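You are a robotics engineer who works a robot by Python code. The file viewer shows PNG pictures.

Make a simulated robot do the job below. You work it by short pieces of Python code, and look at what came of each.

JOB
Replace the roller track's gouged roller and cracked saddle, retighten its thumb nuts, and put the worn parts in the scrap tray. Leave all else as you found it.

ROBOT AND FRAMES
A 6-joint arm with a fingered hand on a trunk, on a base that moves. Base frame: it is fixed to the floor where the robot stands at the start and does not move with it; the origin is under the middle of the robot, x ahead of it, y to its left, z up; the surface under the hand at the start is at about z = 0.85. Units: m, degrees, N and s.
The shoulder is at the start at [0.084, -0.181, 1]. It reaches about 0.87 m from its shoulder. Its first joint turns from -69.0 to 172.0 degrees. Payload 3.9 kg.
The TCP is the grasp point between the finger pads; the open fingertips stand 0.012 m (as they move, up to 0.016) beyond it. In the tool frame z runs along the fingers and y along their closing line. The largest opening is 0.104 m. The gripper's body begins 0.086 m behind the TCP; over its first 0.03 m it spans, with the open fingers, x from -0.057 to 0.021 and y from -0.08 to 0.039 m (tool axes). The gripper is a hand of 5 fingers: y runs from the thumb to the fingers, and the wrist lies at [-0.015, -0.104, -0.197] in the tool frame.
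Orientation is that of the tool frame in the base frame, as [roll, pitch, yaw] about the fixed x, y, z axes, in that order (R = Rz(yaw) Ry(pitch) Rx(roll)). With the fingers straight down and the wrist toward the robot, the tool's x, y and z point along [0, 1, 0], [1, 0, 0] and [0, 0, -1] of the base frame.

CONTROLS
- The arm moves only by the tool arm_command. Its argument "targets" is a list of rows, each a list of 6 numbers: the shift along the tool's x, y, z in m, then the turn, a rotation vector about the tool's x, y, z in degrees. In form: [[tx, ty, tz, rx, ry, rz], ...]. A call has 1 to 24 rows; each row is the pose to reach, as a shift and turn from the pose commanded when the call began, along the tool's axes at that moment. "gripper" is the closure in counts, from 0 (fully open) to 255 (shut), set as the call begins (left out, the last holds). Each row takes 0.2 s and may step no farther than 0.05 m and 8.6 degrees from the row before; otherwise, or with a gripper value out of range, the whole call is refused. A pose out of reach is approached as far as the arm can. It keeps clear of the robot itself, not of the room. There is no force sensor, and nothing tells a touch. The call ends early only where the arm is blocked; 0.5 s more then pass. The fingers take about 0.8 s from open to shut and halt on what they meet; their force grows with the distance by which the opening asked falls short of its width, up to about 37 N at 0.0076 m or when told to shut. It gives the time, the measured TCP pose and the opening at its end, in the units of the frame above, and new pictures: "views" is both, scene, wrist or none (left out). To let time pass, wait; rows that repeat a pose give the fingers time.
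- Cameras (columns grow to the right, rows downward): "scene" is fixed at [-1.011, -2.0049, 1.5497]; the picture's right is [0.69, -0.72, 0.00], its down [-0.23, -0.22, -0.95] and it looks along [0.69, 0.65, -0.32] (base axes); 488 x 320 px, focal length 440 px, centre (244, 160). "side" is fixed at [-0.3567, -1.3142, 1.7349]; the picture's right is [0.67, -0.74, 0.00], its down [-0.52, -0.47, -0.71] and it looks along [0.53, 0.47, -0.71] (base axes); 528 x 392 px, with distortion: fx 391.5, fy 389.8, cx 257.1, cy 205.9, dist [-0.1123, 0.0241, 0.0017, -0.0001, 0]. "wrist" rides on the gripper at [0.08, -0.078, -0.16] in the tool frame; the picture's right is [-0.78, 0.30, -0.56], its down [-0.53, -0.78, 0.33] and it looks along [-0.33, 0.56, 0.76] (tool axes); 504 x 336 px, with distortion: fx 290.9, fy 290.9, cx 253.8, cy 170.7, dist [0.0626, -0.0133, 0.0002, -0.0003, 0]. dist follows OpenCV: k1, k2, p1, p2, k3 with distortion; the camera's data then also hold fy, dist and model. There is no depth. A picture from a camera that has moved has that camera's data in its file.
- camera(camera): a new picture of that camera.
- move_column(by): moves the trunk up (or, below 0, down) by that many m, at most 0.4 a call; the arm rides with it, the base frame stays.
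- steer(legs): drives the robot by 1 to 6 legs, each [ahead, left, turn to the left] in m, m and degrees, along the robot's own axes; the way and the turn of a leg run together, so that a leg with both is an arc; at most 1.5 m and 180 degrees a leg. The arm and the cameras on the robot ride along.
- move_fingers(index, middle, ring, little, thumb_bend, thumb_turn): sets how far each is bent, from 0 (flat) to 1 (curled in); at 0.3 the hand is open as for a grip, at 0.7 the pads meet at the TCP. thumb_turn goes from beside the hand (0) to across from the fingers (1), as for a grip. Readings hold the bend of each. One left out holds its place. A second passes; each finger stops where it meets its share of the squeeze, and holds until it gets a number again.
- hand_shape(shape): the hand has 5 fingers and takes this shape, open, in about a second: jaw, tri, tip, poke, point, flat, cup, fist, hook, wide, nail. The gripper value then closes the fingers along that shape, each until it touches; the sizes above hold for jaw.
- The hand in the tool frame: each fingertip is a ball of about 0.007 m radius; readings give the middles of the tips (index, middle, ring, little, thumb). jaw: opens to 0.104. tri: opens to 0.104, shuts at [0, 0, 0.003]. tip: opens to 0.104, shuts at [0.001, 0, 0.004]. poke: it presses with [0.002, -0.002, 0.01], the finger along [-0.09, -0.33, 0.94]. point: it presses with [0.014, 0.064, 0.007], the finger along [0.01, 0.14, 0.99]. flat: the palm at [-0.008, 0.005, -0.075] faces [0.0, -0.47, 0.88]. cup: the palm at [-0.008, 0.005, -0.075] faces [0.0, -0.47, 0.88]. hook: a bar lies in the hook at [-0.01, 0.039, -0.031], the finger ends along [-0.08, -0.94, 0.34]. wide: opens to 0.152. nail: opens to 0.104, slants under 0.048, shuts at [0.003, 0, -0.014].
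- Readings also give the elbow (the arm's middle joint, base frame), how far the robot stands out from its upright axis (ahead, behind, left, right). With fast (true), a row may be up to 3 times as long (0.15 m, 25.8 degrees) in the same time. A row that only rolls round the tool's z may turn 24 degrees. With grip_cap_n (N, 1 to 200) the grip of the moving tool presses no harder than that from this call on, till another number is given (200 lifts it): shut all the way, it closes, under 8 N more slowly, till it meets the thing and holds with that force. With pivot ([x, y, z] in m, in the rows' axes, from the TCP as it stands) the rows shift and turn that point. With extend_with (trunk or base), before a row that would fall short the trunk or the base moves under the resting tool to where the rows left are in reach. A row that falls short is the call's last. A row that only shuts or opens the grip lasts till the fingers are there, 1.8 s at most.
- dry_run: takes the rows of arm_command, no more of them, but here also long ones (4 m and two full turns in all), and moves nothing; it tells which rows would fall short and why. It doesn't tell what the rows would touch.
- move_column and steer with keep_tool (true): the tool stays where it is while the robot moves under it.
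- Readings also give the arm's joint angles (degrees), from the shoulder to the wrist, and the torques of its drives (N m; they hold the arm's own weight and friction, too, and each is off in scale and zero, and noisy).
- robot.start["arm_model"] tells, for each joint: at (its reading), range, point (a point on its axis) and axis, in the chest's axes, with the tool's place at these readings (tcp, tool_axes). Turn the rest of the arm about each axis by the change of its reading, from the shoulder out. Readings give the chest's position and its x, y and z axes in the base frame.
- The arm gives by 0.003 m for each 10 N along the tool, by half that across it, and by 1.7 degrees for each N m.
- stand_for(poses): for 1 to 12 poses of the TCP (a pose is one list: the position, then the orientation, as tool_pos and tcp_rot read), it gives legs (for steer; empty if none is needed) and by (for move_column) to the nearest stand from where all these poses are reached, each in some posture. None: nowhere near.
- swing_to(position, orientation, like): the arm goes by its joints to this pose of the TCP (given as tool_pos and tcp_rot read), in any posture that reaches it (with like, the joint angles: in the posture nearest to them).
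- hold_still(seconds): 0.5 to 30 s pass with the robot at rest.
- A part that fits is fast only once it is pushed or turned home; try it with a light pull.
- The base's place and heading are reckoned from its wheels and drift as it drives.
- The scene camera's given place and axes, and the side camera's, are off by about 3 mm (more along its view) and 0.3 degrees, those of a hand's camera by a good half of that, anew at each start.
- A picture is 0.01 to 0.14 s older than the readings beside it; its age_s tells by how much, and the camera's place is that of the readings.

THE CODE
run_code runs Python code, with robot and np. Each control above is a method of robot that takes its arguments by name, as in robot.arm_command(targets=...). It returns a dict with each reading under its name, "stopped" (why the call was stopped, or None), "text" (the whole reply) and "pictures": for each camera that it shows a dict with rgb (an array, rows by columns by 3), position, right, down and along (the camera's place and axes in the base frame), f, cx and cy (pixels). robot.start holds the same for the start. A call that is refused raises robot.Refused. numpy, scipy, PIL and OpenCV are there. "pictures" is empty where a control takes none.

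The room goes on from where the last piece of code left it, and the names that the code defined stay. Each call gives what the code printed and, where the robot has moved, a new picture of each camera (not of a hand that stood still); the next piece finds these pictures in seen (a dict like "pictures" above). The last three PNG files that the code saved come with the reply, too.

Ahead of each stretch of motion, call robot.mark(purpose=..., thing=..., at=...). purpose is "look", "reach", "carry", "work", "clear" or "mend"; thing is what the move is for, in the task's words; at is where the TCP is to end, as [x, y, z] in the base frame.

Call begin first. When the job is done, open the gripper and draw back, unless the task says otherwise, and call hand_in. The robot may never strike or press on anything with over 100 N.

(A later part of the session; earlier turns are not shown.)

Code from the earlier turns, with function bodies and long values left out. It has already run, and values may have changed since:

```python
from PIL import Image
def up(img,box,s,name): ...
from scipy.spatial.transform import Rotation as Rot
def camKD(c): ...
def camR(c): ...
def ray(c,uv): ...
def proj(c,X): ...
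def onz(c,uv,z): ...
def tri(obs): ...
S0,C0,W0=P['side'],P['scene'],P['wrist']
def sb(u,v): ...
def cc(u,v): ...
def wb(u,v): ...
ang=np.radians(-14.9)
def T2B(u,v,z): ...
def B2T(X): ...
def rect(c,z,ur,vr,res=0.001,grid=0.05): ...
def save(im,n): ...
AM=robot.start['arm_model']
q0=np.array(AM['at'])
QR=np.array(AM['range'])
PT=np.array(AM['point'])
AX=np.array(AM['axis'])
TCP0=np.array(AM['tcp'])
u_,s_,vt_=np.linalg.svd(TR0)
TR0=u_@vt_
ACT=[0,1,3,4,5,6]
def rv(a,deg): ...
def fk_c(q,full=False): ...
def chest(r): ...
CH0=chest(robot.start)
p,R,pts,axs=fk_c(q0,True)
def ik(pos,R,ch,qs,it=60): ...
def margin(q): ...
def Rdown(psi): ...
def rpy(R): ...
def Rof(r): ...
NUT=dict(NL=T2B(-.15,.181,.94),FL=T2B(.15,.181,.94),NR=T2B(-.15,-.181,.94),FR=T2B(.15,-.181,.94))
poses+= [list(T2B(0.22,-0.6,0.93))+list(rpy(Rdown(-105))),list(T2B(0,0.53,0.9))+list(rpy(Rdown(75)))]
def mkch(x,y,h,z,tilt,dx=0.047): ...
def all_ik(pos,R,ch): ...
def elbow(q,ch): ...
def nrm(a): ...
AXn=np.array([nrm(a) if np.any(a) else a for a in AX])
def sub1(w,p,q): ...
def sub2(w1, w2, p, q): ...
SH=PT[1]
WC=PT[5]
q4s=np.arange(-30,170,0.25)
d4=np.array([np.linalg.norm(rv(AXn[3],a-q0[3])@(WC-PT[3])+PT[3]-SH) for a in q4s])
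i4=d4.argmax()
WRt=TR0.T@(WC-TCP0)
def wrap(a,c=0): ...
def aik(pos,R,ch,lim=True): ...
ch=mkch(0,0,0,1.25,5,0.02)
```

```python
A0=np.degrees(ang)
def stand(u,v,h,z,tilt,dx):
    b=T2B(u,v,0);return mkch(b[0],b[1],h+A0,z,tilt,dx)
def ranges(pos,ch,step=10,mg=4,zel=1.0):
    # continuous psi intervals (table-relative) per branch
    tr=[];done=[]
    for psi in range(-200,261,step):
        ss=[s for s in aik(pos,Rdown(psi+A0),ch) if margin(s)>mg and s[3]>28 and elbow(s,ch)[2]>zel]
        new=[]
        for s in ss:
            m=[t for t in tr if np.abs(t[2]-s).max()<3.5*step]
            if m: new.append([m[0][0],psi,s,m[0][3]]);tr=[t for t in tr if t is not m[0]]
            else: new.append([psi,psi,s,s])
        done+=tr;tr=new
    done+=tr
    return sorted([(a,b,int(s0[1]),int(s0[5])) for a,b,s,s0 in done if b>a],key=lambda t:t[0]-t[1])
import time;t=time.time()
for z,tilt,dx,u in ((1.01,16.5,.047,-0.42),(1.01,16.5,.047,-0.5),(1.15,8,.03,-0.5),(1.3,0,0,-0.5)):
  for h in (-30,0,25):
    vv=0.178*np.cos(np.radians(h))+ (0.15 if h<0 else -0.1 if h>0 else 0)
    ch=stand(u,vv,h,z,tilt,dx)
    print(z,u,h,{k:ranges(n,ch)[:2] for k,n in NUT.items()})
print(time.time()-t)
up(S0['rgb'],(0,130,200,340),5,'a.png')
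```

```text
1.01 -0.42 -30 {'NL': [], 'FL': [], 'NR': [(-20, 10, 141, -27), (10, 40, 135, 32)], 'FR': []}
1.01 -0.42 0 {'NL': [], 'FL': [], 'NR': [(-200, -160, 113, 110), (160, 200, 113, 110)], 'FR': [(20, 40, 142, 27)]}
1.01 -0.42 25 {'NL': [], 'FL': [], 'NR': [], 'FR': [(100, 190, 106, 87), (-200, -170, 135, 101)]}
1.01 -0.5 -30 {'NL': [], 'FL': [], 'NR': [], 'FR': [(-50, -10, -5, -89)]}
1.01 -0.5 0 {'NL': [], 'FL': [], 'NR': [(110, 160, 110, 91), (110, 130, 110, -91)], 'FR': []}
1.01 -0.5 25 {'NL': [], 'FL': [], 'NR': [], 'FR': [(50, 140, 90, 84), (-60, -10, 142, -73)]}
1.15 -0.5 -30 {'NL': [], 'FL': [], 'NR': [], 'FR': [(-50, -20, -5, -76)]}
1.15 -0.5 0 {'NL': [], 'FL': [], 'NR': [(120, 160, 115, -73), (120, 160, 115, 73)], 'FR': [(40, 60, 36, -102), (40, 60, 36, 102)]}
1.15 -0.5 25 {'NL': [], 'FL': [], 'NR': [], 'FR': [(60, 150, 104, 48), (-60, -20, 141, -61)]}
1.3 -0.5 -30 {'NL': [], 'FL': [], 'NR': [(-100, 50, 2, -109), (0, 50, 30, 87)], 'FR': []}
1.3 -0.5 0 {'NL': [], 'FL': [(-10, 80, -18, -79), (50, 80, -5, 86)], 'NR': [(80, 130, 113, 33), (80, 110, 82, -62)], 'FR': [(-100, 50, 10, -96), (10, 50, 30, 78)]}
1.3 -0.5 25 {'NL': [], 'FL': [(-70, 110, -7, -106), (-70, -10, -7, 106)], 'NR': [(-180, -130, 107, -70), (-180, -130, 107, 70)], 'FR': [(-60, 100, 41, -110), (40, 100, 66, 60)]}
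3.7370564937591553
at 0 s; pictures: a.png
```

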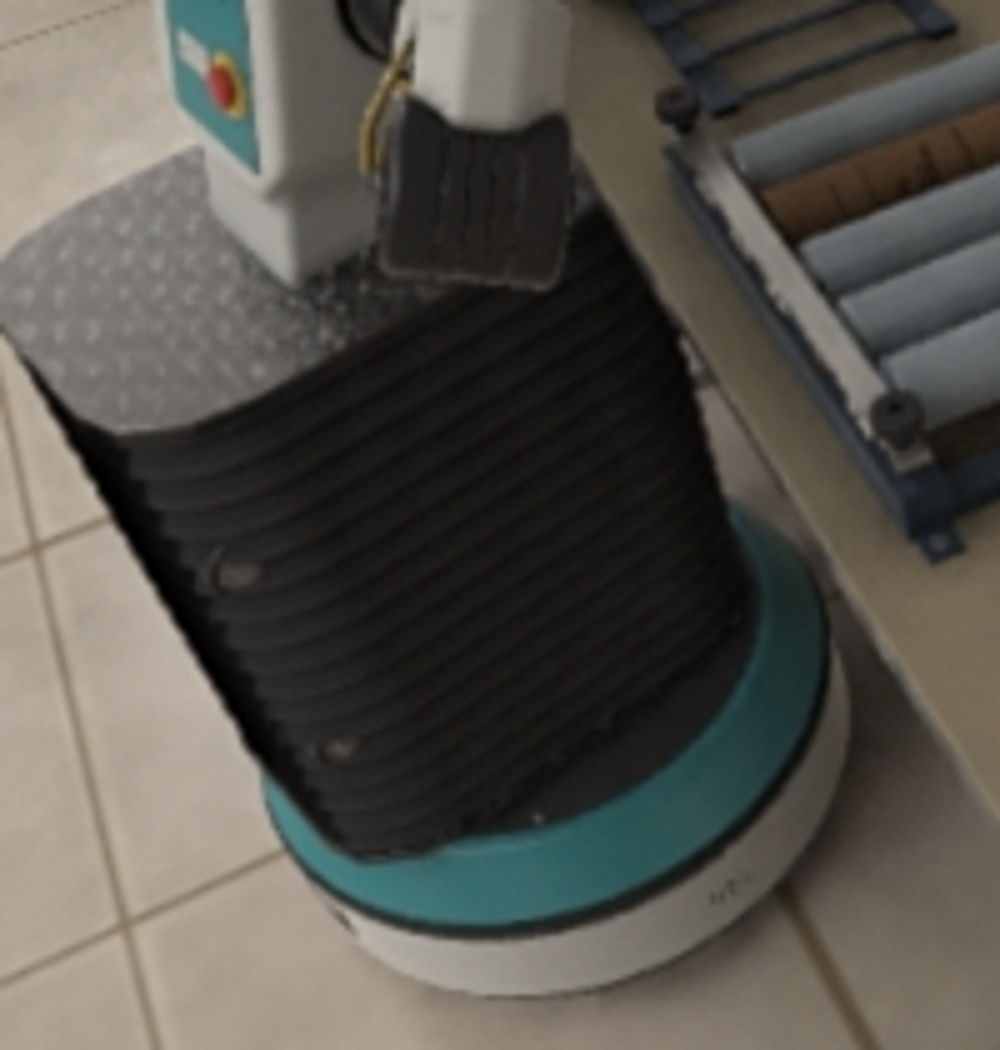

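```python
def ranges2(pos,ch,step=10,mg=3,zel=0.98):
    tr=[];done=[]
    for psi in range(-180,241,step):
        ss=[s for s in aik(pos,Rdown(psi),ch) if margin(s)>mg and s[3]>26 and elbow(s,ch)[2]>zel]
        new=[]
        for s in ss:
            m=[t for t in tr if np.abs(t[2]-s).max()<3.5*step]
            if m: new.append([m[0][0],psi,s,m[0][3]]);tr=[t for t in tr if t is not m[0]]
            else: new.append([psi,psi,s,s])
        done+=tr;tr=new
    done+=tr
    return sorted([(a,b,int(s0[1]),int(s0[5])) for a,b,s,s0 in done if b>a],key=lambda t:t[0]-t[1])
for z,tilt,dx in ((1.2,5,.015),(1.34,0,0),(1.34,16.5,0.047)):
    ch=mkch(0,0,0,z,tilt,dx);print('z',z,tilt)
    ys=np.arange(0.2,-0.61,-0.1)
    print('     ',''.join('%14.1f'%y for y in ys))
    for x in np.arange(0.75,0.24,-0.1):
        row=''
        for y in ys:
            r=ranges2([x,y,0.94],ch)
            row+='%14s'%('%d..%d%s'%(r[0][0],r[0][1],'u' if r[0][2]>90 else 'd') if r else '-')
        print('%.2f '%x,row)
```

```text
z 1.2 5
                 0.2           0.1           0.0          -0.1          -0.2          -0.3          -0.4          -0.5          -0.6
0.75               -             -      -30..40d      -50..50d      -60..40d      -60..30d       -50..0d             -             -
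0.65               -       50..90d      30..100d       40..80d       30..70d      -20..80d     -110..50d     -100..20d     -70..-20d
0.55               -             -             -             -             -        0..70d      -40..70d      -70..60d     -120..30d
0.45               -             -             -             -       30..70d      -10..90d      50..120u      50..110u    -150..-70u
0.35               -             -             -             -      80..100d     100..130u     110..170u     100..240d      70..230u
0.25               -             -             -             -             -     150..170u             -             -             -
z 1.34 0
                 0.2           0.1           0.0          -0.1          -0.2          -0.3          -0.4          -0.5          -0.6
0.75               -             -             -       -10..0d       -20..0d             -             -             -             -
0.65               -       30..60d      -20..70d      -80..80d      -90..70d      -90..50d      -90..30d       -70..0d             -
0.55               -      60..120d      10..100d      -90..90d      -90..90d      -90..90d     -100..80d     -120..40d      -100..0d
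0.45               -             -       30..80d      -20..80d      -80..90d      -60..90d      -70..90d      -90..80d     -150..40d
0.35               -             -       50..70d       50..90d      30..100d       0..110d      70..110d    -110..-70u       30..80d
0.25               -             -             -             -      80..120d     110..140d     120..200u     110..240u   -170..-140u
z 1.34 16.5
                 0.2           0.1           0.0          -0.1          -0.2          -0.3          -0.4          -0.5          -0.6
0.75               -             -      -30..40d      -50..50d      -60..40d      -60..30d       -50..0d             -             -
0.65               -       40..90d       0..100d    -110..110d    -100..100d     -120..80d     -110..50d     -100..20d     -70..-20d
0.55               -      80..100d       20..80d      -40..80d      -80..90d      -70..90d      -80..80d     -100..70d     -120..20d
0.45               -             -       40..70d      -10..80d      -80..90d     -50..100d      30..100d       30..90d    -140..-50u
0.35               -             -             -       80..90d      60..110d      80..120u     100..170u      90..240u   -180..-110u
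0.25               -             -             -             -     120..130d     130..160u     160..230u             -     110..170d
at 0 s; pictures: none, as the robot has not moved
```

```python
from scipy.interpolate import RegularGridInterpolator as RGI
t=time.time()
xs=np.arange(0.28,0.80,0.025);ys=np.arange(-0.72,0.2,0.04)
chT=mkch(0,0,0,1.335,0,0)
def rd(pos,ch,step=10):
    r=[a for a in ranges3(pos,ch,step)]
    return r[0] if r else (0,0)
def ranges3(pos,ch,step=10,mg=3,zel=1.0):
    ok=[];ps=list(range(-150,151,step))
    for psi in ps:
        ok.append(any(margin(s)>mg and s[3]>26 and s[5]<0 and s[1]<85 and elbow(s,ch)[2]>zel for s in aik(pos,Rdown(psi),ch)))
    out=[];a=None
    for p,o in zip(ps+[999],ok+[False]):
        if o and a is None:a=p
        if o:b=p
        if not o and a is not None: out.append((a,b));a=None
    return sorted(out,key=lambda t:t[0]-t[1])
LO=np.zeros((len(xs),len(ys)));HI=LO.copy()
for i,x in enumerate(xs):
    for j,y in enumerate(ys):
        LO[i,j],HI[i,j]=rd([x,y,0.935],chT)
print(time.time()-t)
fl=RGI((xs,ys),LO,bounds_error=False,fill_value=0);fh=RGI((xs,ys),HI,bounds_error=False,fill_value=0)
res=[]
for u in np.arange(-0.66,-0.49,0.01):
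  for v in np.arange(-0.1,0.6,0.02):
    for h in range(-40,41,5):
        R=rv([0,0,1],-h)
        pp=np.array([(R@np.array([a-u,b-v,0]))[:2] for a,b in ((-.15,.181),(.15,.181),(-.15,-.181),(.15,-.181))])
        w=fh(pp)-fl(pp)
        res.append((np.sum(1/np.maximum(w,1)),u,v,h,fl(pp)+h,fh(pp)+h))
res.sort(key=lambda r:r[0])
for r in res[:12]: print(np.round(r[1:4],2),np.round(r[4]),np.round(r[5]))
print(np.round(ys,2))
for i in range(len(xs)-1,-1,-1): print('%.3f'%xs[i],' '.join('%4d'%a for a in (HI-LO)[i]))
```

```text
23.353594303131104
[-0.53  0.26  0.  ] [  0. -60.  50. -60.] [ 80.  60. 100.  -0.]
[-0.58  0.18 20.  ] [-47. -55. 118. -78.] [110.  63. 148.  23.]
[-0.54  0.22  5.  ] [  9. -57.  76. -72.] [ 83.  63. 115.  17.]
[-0.52  0.26  0.  ] [ 16. -64.  58. -68.] [ 80.  64. 104.   8.]
[-0.53  0.24  0.  ] [ 10. -55.  50. -65.] [ 75.  60. 100.   5.]
[-0.52  0.26 -5.  ] [ 14. -51.  17. -58.] [67. 57. 93. -1.]
[-0.55  0.22  5.  ] [  8. -52.  68. -64.] [ 83.  59. 112.   9.]
[-0.52  0.28 -5.  ] [  5. -58.   9. -49.] [72. 57. 88. -6.]
[-0.54  0.24  5.  ] [  9. -63.  73. -69.] [ 88.  64. 112.   9.]
[-0.52  0.24  0.  ] [ 20. -61.  58. -71.] [ 75.  64. 104.  13.]
[-0.53  0.22  5.  ] [ 16. -62.  80. -78.] [ 83.  67. 116.  23.]
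[-0.55  0.24  5.  ] [  3. -55.  67. -60.] [ 88.  60. 110.   0.]
[-0.72 -0.68 -0.64 -0.6  -0.56 -0.52 -0.48 -0.44 -0.4  -0.36 -0.32 -0.28 -0.24 -0.2  -0.16 -0.12 -0.08 -0.04  0.    0.04  0.08  0.12  0.16]
0.780    0    0    0    0    0    0    0    0    0    0    0    0    0    0    0    0    0    0    0    0    0    0    0
0.755    0    0    0    0    0    0    0    0    0    0    0    0    0    0   10    0    0    0    0    0    0    0    0
0.730    0    0    0    0    0    0    0    0    0   10   40   50   60   60   70   60   60   40   20    0    0    0    0
0.705    0    0    0    0    0    0    0    0   50   70   80   90   90  100  100  100  100   80   70   50   10    0    0
0.680    0    0    0    0    0    0   30   60   80  100  110  120  130  120  130  130  120  110  100   60   40   10    0
0.655    0    0    0    0    0   40   70  100  110  130  140  150  150  160  150  150  140  140  100   70   40   20    0
0.630    0    0    0    0   40   80  110  120  140  150  160  170  180  180  180  180  180  170  100   70   50   30    0
0.605    0    0    0   30   80  100  130  150  160  180  190  200  210  220  210  210  200  130  100   80   60   30   10
0.580    0    0   20   70  110  130  150  170  190  190  190  200  210  190  200  200  220  140  110   90   60   40   10
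0.555    0    0   60  100  130  150  180  190  180  180  180  180  180  180  180  180  130  110   90   90   70   40    0
0.530    0   50   90  120  150  170  170  180  180  170  170  170  170  180  180  180  120   90   70   60   50   40    0
0.505   10   70  110  140  170  160  170  180  170  170  170  170  170  170  180  180  100   80   70   50   40   10    0
0.480   60  100  130  160  170  160  180  160  170  160  160  160  170  170  180  130  100   70   50   30   20    0    0
0.455   80  120  150  180  170  180  170  170  160  160  160  160  160  170  180  120   90   70   50   30    0    0    0
0.430  100  140  170  160  170  170  170  170  160  160  160  160  160  170  180  110   90   60   30   10    0    0    0
0.405  110  150  160   60   60   50   60   60   70  160  160  160  170  170  180  120   80   50   30    0    0    0    0
0.380  130  100   50   40   50   50   50   50   50   50  160  160  110   90   70   70   80   50   20    0    0    0    0
0.355   80   70   40   40   40   30   40   40   40   40   50  100   90   70   60   50   40   40   20    0    0    0    0
0.330   70   50   20   40   30   30   30   30   40   40   50   50   80   60   50   30   20   10   20    0    0    0    0
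0.305   50   30   20   40   30   30   30   30   20   30   30   40   70   50   30   30   10    0    0    0    0    0    0
0.280   40   20   20   30   30   30   30   20   20   20   30   40   40   50   30   10    0    0    0    0    0    0    0
at 0 s; pictures: none, as the robot has not moved
```

```python
LAST=dict(robot.start)
def show(r,keys=('clock','stopped','tool_pos','tcp_rot','grip_width','joint angles')):
    global LAST;LAST=r
    print(' | '.join('%s %s'%(k,r.get(k)) for k in keys))
def leg_to(u,v,h,r=None):
    x,y,th=(r or LAST)['robot x, y, heading']
    b=T2B(u,v,0);dth=wrap(h+A0-th)
    d=(rv([0,0,1],-th)@np.array([b[0]-x,b[1]-y,0]))[:2]
    t=np.radians(dth)
    Vm=np.eye(2) if abs(t)<1e-4 else np.array([[np.sin(t),-(1-np.cos(t))],[1-np.cos(t),np.sin(t)]])/t
    a=np.linalg.solve(Vm,d)
    return [float(a[0]),float(a[1]),float(dth)]
lg=leg_to(-0.64,0.31,0);print(lg,T2B(-0.64,0.31,0))
robot.mark(purpose='reach',thing='near left thumb nut',at=list(NUT['NL']))
r=robot.steer(legs=[lg]);show(r);print(r['text'])
```

```text
[-0.26965847504130513, -0.07179122936244307, -15.0] [-0.2776 -0.0359  0.    ]
clock 2.4 | stopped None | tool_pos [-0.1159, -0.453, 1.1125] | tcp_rot [-179.8, -0.1, 74.9] | grip_width 0.1037 | joint angles [82.5, 120.8, 0.0, 129.7, 131.0, -95.0, 33.4]
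clock: 2.4
tool_pos: [-0.1159, -0.453, 1.1125]
tcp_rot: [-179.8, -0.1, 74.9]
grip_width: 0.1037
shape: jaw
bend: [0.3, 0.3, 0.3, 0.3, 0.3, 0.97]
fingertips: [[0.007, 0.0574, 0.0036], [-0.0112, 0.0589, 0.0034], [-0.0282, 0.0592, 0.0002], [-0.0427, 0.0571, -0.0187], [0.0007, -0.0591, 0.0023]]
joint angles: [82.5, 120.8, 0.0, 129.7, 131.0, -95.0, 33.4]
joint torques: [-1.82, 4.1, 0.01, -4.44, -0.96, 0.74, 0.05]
elbow: [-0.4478, -0.4703, 1.0954]
trunk travel left (down, up): [-0.124, 0.333]
robot x, y, heading: [-0.2691, -0.0349, -15.3]
stands out: [0.332, 0.305, 0.284, 0.55]
chest position: [-0.2263, -0.0548, 1.0099]
chest axes: [[0.926, -0.2491, -0.2838], [0.2609, 0.9654, 0.0038], [0.273, -0.0775, 0.9589]]
at 2 s; pictures: scene, wrist, side
```

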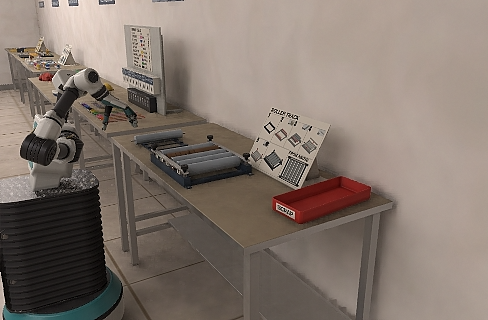

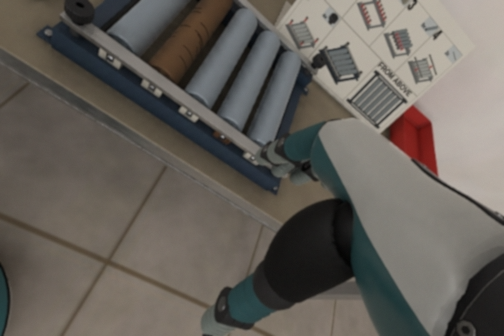

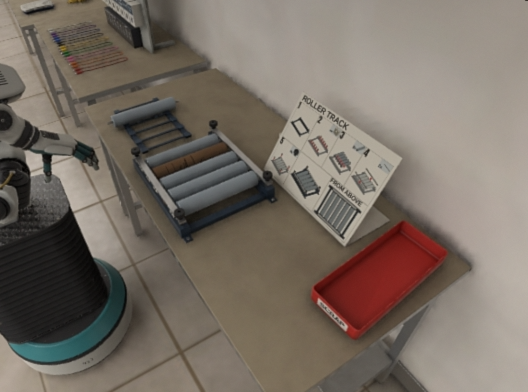

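```python
PIC={}
PIC['w0']=W0
PIC['w1']=seen['wrist'];S1=seen['side'];C1=seen['scene']
def up(img,box,s,name,g=0.75):
    x0,y0,x1,y1=box
    im=np.array(Image.fromarray(img).crop(box).resize(((x1-x0)*s,(y1-y0)*s),Image.BICUBIC))
    im=np.clip(255*(im/255.)**g,0,255).astype(np.uint8)
    Image.fromarray(im).save(name)
up(seen['wrist']['rgb'],(30,0,320,200),5,'a.png')
up(seen['side']['rgb'],(75,65,235,175),8,'b.png')
up(seen['scene']['rgb'],(105,110,225,170),10,'c.png')
```

```text
at 2 s; pictures: a.png, b.png, c.png
```

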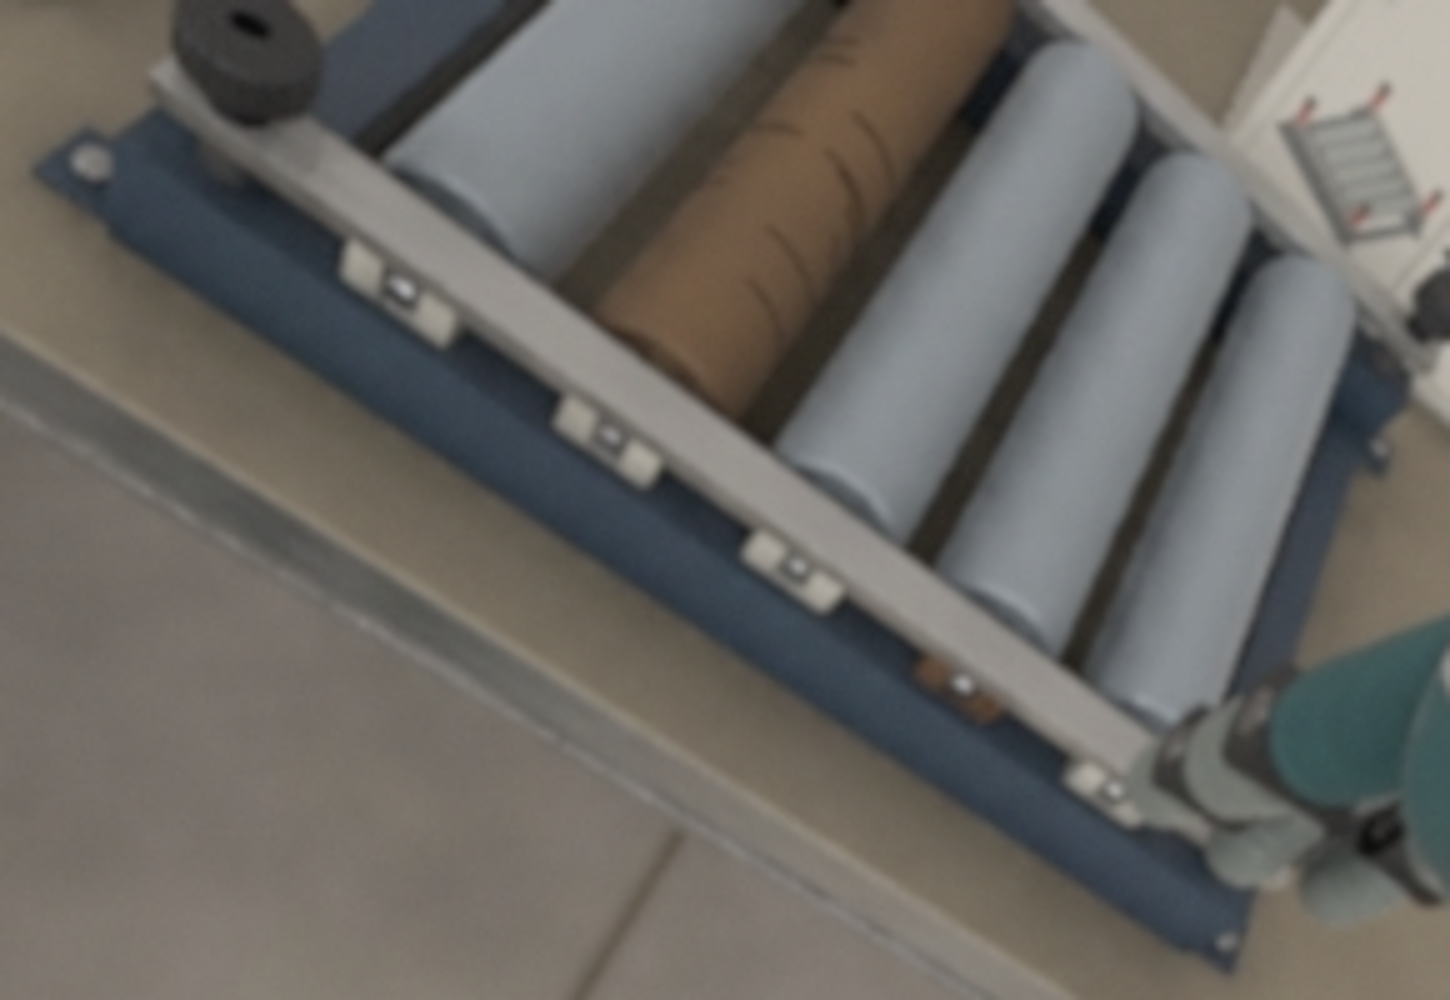

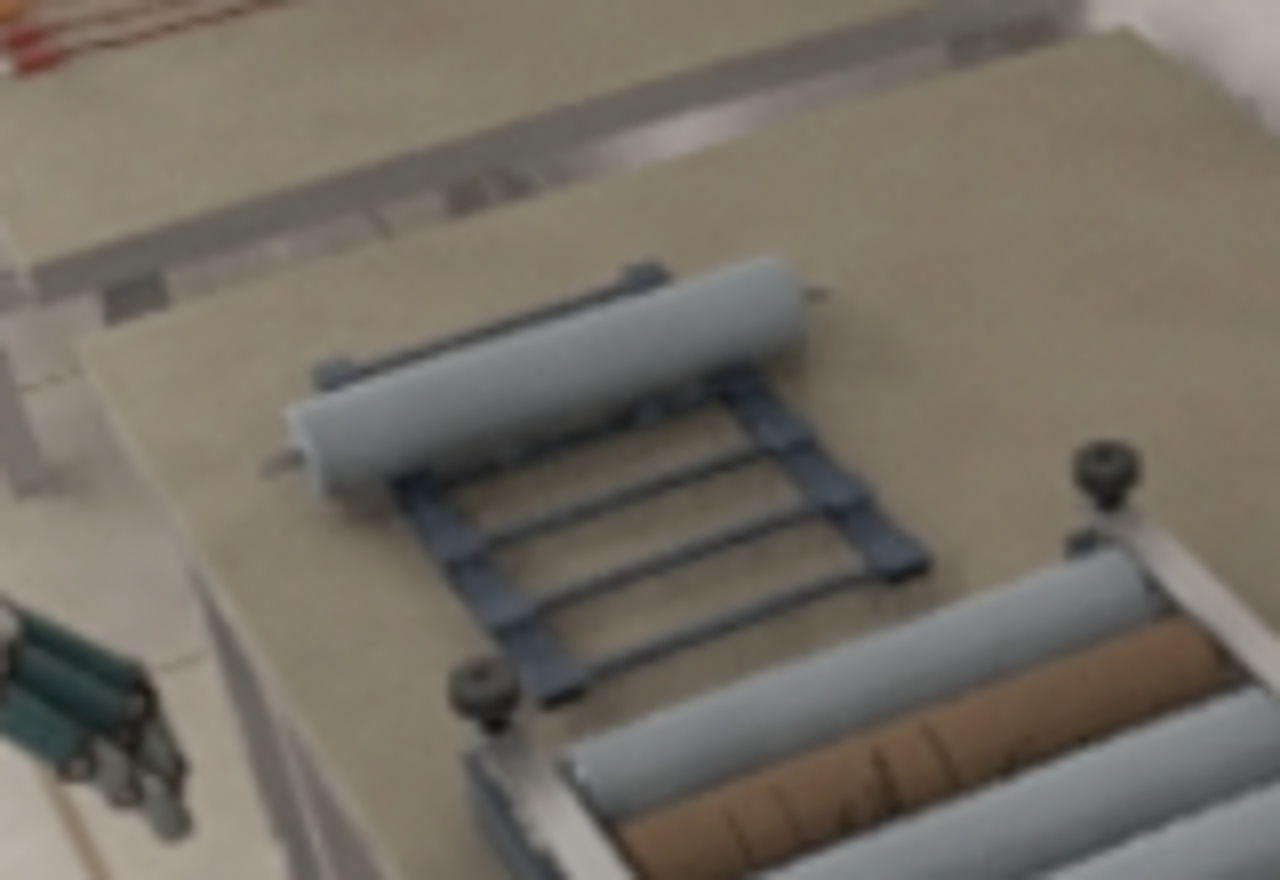

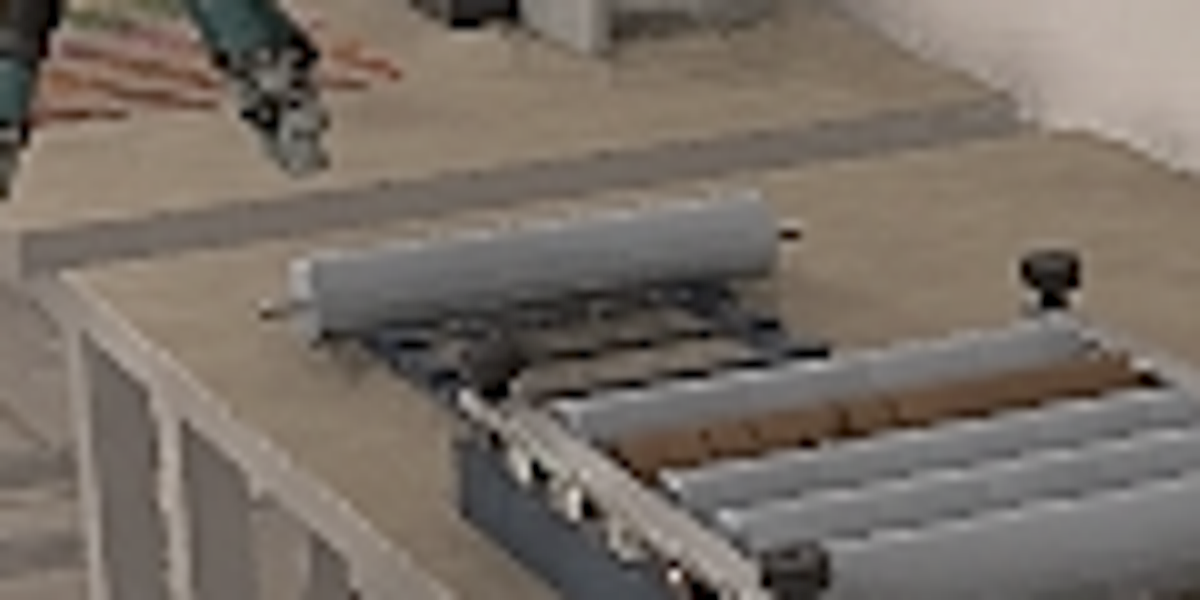

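```python
r=robot.move_column(by=0.33);show(r);print(r['text'])
CH=chest(r)
```

```text
clock 7.0 | stopped None | tool_pos [-0.1185, -0.4518, 1.4416] | tcp_rot [-179.9, -0.2, 74.9] | grip_width 0.1037 | joint angles [51.6, 119.7, 0.0, 130.2, 122.2, -83.3, 34.4]
clock: 7.0
tool_pos: [-0.1185, -0.4518, 1.4416]
tcp_rot: [-179.9, -0.2, 74.9]
grip_width: 0.1037
shape: jaw
bend: [0.3, 0.3, 0.3, 0.3, 0.3, 0.97]
fingertips: [[0.007, 0.0574, 0.0036], [-0.0112, 0.0589, 0.0034], [-0.0282, 0.0592, 0.0002], [-0.0427, 0.0571, -0.0187], [0.0007, -0.0591, 0.0023]]
joint angles: [51.6, 119.7, 0.0, 130.2, 122.2, -83.3, 34.4]
joint torques: [0.18, 6.85, -0.15, -4.97, -0.98, 0.64, -0.03]
elbow: [-0.4895, -0.4672, 1.4749]
trunk travel left (down, up): [-0.454, 0.003]
robot x, y, heading: [-0.2691, -0.0349, -15.3]
stands out: [0.329, 0.305, 0.284, 0.555]
chest position: [-0.3015, -0.0348, 1.3512]
chest axes: [[0.9654, -0.2606, 0.0011], [0.2606, 0.9654, 0.0034], [-0.0019, -0.003, 1.0]]
at 7 s; pictures: scene, wrist, side
```

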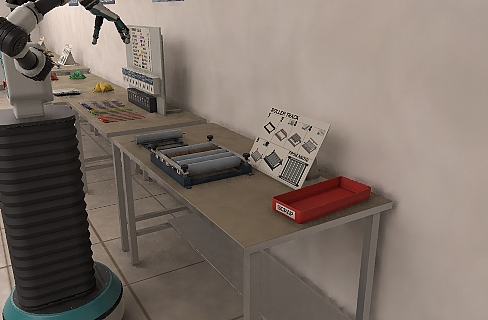

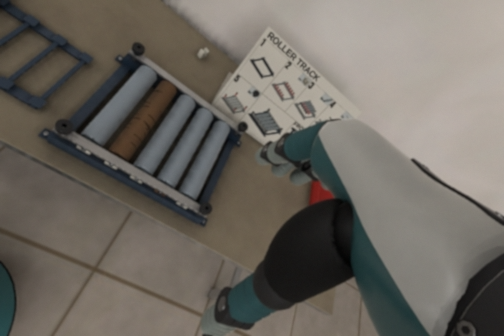

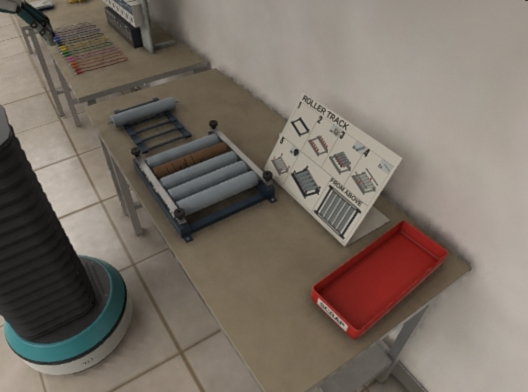

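```python
PIC['w2']=seen['wrist']
up(seen['wrist']['rgb'],(120,15,290,140),8,'a.png')
X=onz(seen['wrist'],(203,53),0.865);print(X,B2T(X))
print(proj(W0,X),proj(S1,X),proj(C1,X))
save(rect(seen['wrist'],0.856,(-0.25,0.55),(-0.5,0.6),0.001,0.1),'b.png')
```

```text
[ 0.6374 -0.5592  0.865 ] [0.3788 0.0396 0.865 ]
[[308.9876 138.9513]] [[283.8559 138.1962]] [[260.8849 150.678 ]]
at 7 s; pictures: a.png, b.png
```

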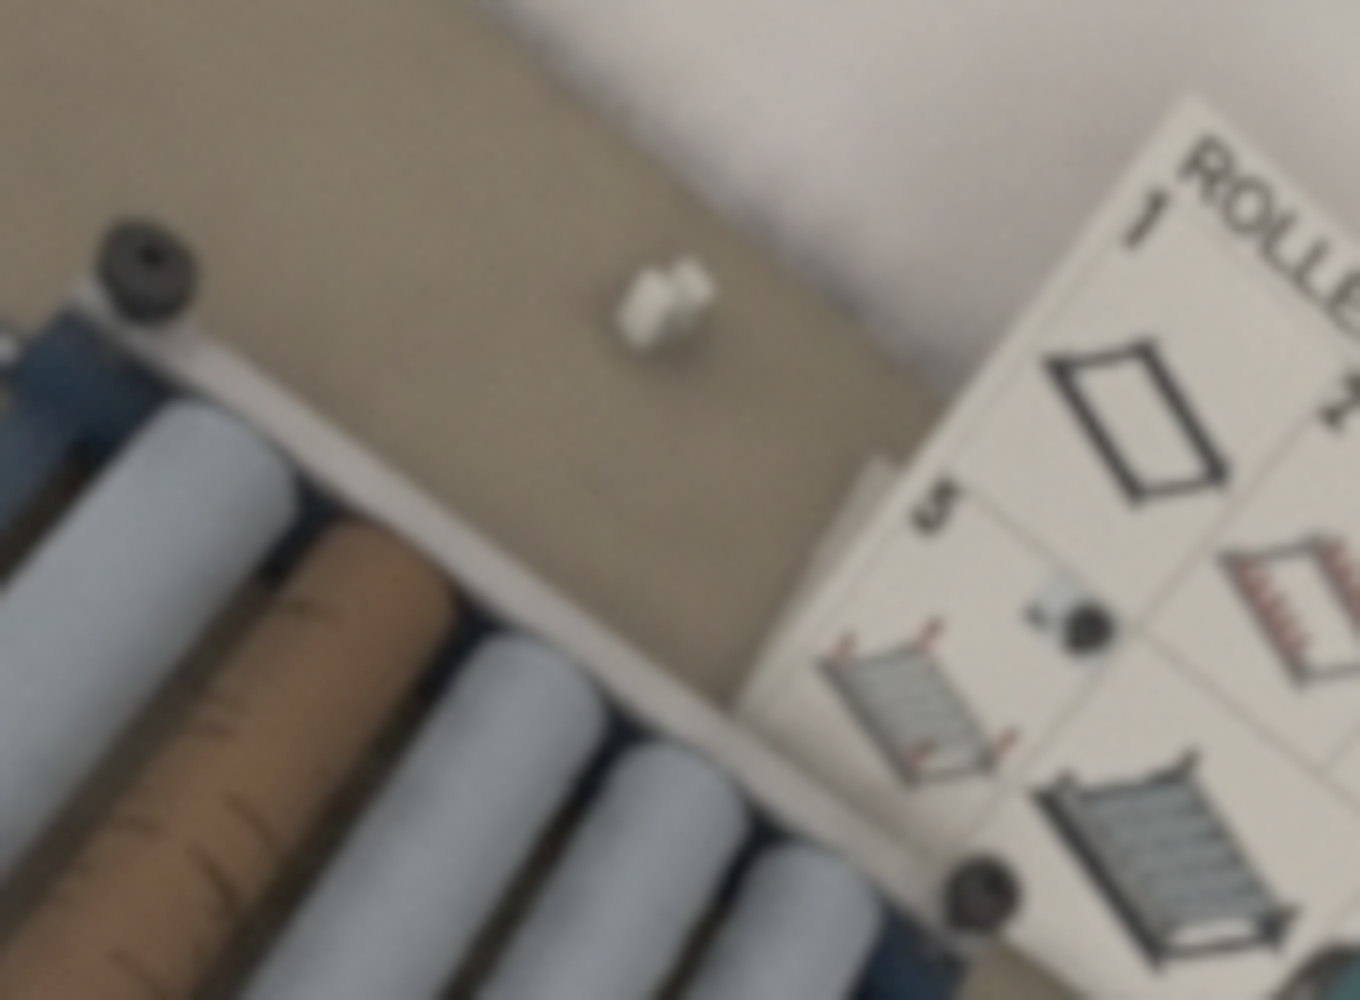

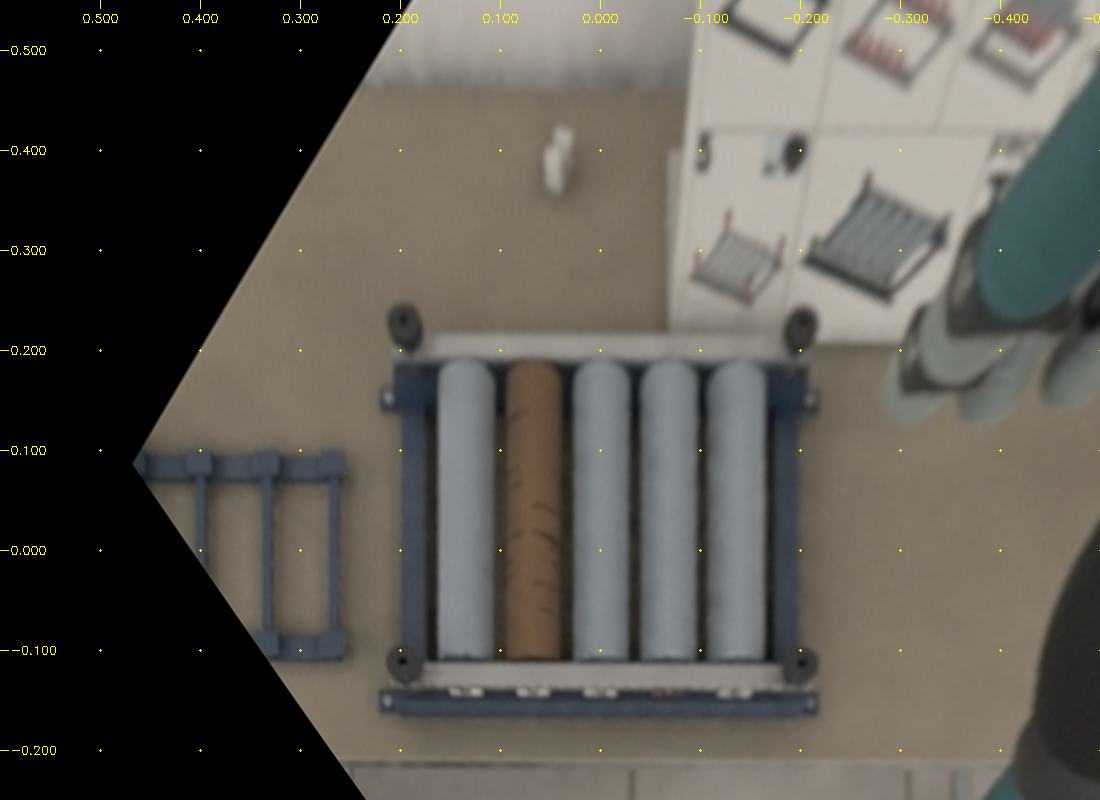

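```python
for k in ('NL','NR'):
    print(k,[(p,round(max([margin(s) for s in aik(NUT[k],Rdown(p+A0),CH) if s[1]<88 and s[5]<0] or [-1]))) for p in range(-110,121,10)])
for p in (-75,-40,0,40,80):
    print(p,[np.round(s[ACT]).astype(int).tolist()+[np.round(B2T(elbow(s,CH)),2).tolist()] for s in aik(NUT['NL'],Rdown(p+A0),CH) if s[5]<0])
for p in (-40,0,20):
    print('hover',p,[np.round(s[ACT]).astype(int).tolist() for s in aik(NUT['NL']+[0,0,0.11],Rdown(p+A0),CH) if s[5]<0])
print(B2T(CH[0]))
```

```text
NL [(-110, -1), (-100, 1), (-90, 6), (-80, 5), (-70, 5), (-60, 6), (-50, 7), (-40, 9), (-30, 12), (-20, 15), (-10, 19), (0, 23), (10, 27), (20, 27), (30, 26), (40, 24), (50, 22), (60, 18), (70, 14), (80, 9), (90, 4), (100, -1), (110, -1), (120, -1)]
NR [(-110, 4), (-100, 7), (-90, 11), (-80, 15), (-70, 20), (-60, 25), (-50, 31), (-40, 37), (-30, 43), (-20, 48), (-10, 52), (0, 53), (10, 52), (20, 48), (30, 42), (40, 35), (50, 27), (60, 20), (70, -1), (80, -1), (90, -1), (100, -1), (110, -1), (120, -1)]
-75 [[19, -18, 96, -54, -100, 62, [-0.49, 0.23, 1.06]]]
-40 [[10, -14, 110, -36, -88, 29, [-0.54, 0.21, 1.04]]]
0 [[8, 0, 116, 0, -87, 0, [-0.55, 0.13, 1.03]]]
40 [[14, 12, 109, 34, -91, -29, [-0.52, 0.06, 1.04]]]
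80 [[25, 13, 92, 51, -106, -65, [-0.46, 0.05, 1.07]]]
hover -40 [[19, -17, 120, -41, -103, 19]]
hover 0 [[18, 0, 126, 0, -107, 0]]
hover 20 [[20, 9, 124, 21, -107, -8]]
[-0.6634  0.3049  1.3512]
at 7 s; pictures: none, as the robot has not moved
```

```python
def pose6(p,R): return [float(a) for a in list(p)+list(rpy(R))]
for k in ('NL','NR'):
    for p in (-80,-60,-30,0,30,60,80):
        r=robot.stand_for(poses=[pose6(NUT[k],Rdown(p+A0))]);print(k,p,r['text'].replace('\n',' '))
def row(p0,R0,p,R): return [float(a) for a in np.r_[R0.T@(np.array(p)-p0),Rot.from_matrix(R0.T@R).as_rotvec(degrees=True)]]
pc=np.array(LAST['tool_pos']);Rc=Rof(LAST)
print(robot.dry_run(targets=[row(pc,Rc,NUT['NL']+[0,0,0.1],Rdown(A0)),row(pc,Rc,NUT['NL'],Rdown(A0))])['text'])
up(seen['scene']['rgb'],(0,0,200,320),4,'a.png')
```

```text
NL -80 legs: [[0.0, 0.075, 0.0]] by: 0.0
NL -60 legs: [[0.0, 0.075, 0.0]] by: 0.0
NL -30 legs: [] by: 0.0
NL 0 legs: [[0.0, 0.075, 0.0]] by: 0.0
NL 30 legs: [] by: 0.0
NL 60 legs: [] by: 0.0
NL 80 legs: [] by: 0.0
NR -80 legs: [] by: -0.1
NR -60 legs: [] by: 0.0
NR -30 legs: [] by: 0.0
NR 0 legs: [] by: -0.1
NR 30 legs: [] by: -0.2
NR 60 legs: [[0.075, -0.075, 0.0]] by: -0.1
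NR 80 legs: [[0.15, -0.075, 0.0]] by: 0.0
would fall short: row 1, 2 (row 1: the arm can't take that pose from this posture; short by 0.435 m and 0.0 degrees; no clear posture reaches the last pose from here; it does with the base 0.071 m ahead and 0.071 to the left; it does with the tool turned by [14.0, -4.0, 0.0] degrees about the base axes; with extend_with the robot looks for a place from which the rows are in reach)
fingertips at the last pose, as now bent (base frame): [[0.224, -0.296, 0.94], [0.221, -0.313, 0.939], [0.217, -0.33, 0.943], [0.211, -0.344, 0.962], [0.11, -0.272, 0.941]]
at 7 s; pictures: scene, wrist, side, a.png
```

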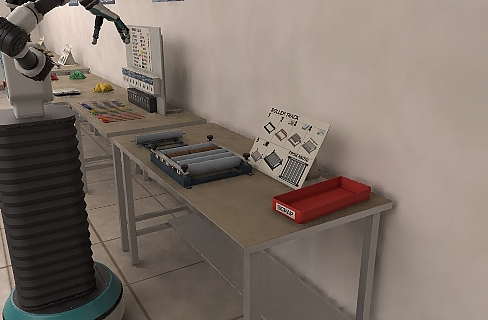

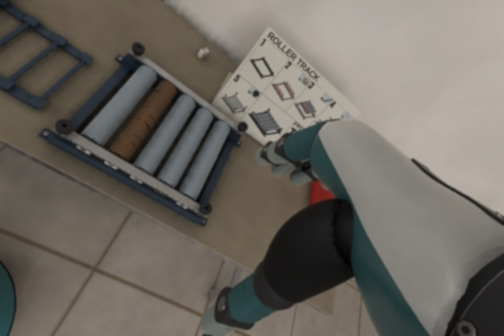

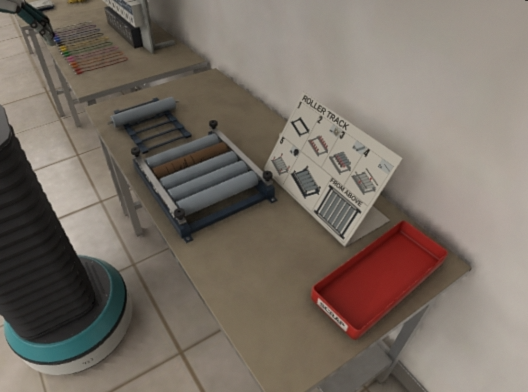

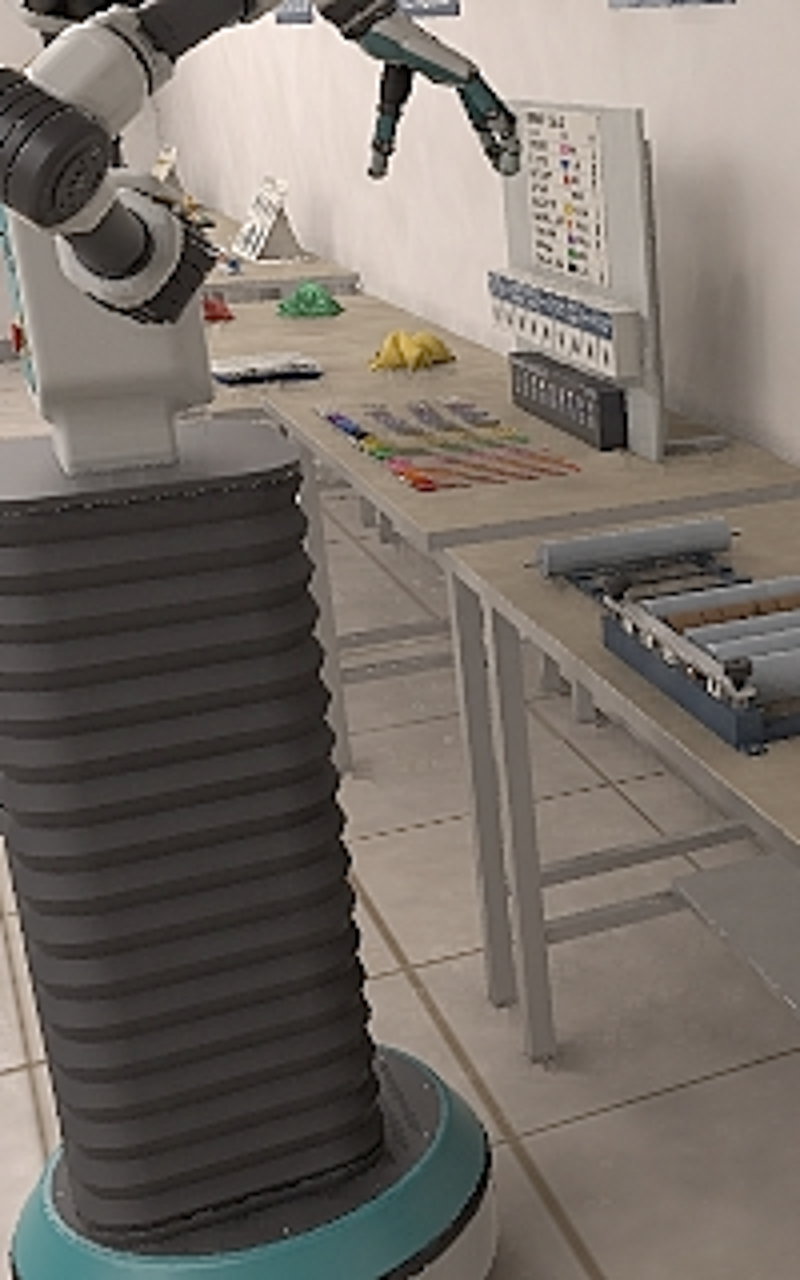

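```python
rng=np.random.default_rng(0)
DAT=[];t=time.time()
while len(DAT)<150 and time.time()-t<100:
    x=rng.uniform(0.38,0.7);y=rng.uniform(-0.55,0.0);psi=rng.uniform(-100,100)
    pos=CH[0]+CH[1]@np.array([x,y,0]);pos[2]=0.94
    R=Rdown(psi+A0)
    ss=aik(pos,R,CH)
    dn=[s for s in ss if s[1]<85 and margin(s)>4]
    if not dn or any(s[1]>=85 for s in ss): continue
    tx=robot.dry_run(targets=[row(pc,Rc,pos,R)])['text'].split('\n')[0]
    DAT.append((x,y,psi,dn[0],tx))
print(time.time()-t,len(DAT))
from collections import Counter
import re
print(Counter(re.sub(r'[-0-9.]+','#',d[4])[:190] for d in DAT))
```

```text
47.65464496612549 150
Counter({"would fall short: row # (row #: the arm can't take that pose from this posture; short by # m and # degrees; another posture of the arm reaches the last pose; with extend_with the robot looks": 121, 'would fall short: row # (row #: joint # at its end (# is at the shoulder); short by # m and # degrees; another posture of the arm reaches the last pose; with extend_with the robot looks for ': 12, "would fall short: row # (row #: the arm can't take that pose from this posture; short by # m and # degrees; no clear posture reaches the last pose from here; it does with the base # m ahead ": 10, 'would fall short: row # (row #: joint # at its end (# is at the shoulder); short by # m and # degrees; no clear posture reaches the last pose from here; it does with the base # m ahead and #': 6, "would fall short: row # (row #: the arm can't take that pose from this posture; short by # m and # degrees; the last pose is in reach with the trunk moved by # m; with extend_with the robot ": 1})
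at 7 s; pictures: scene, wrist, side
```

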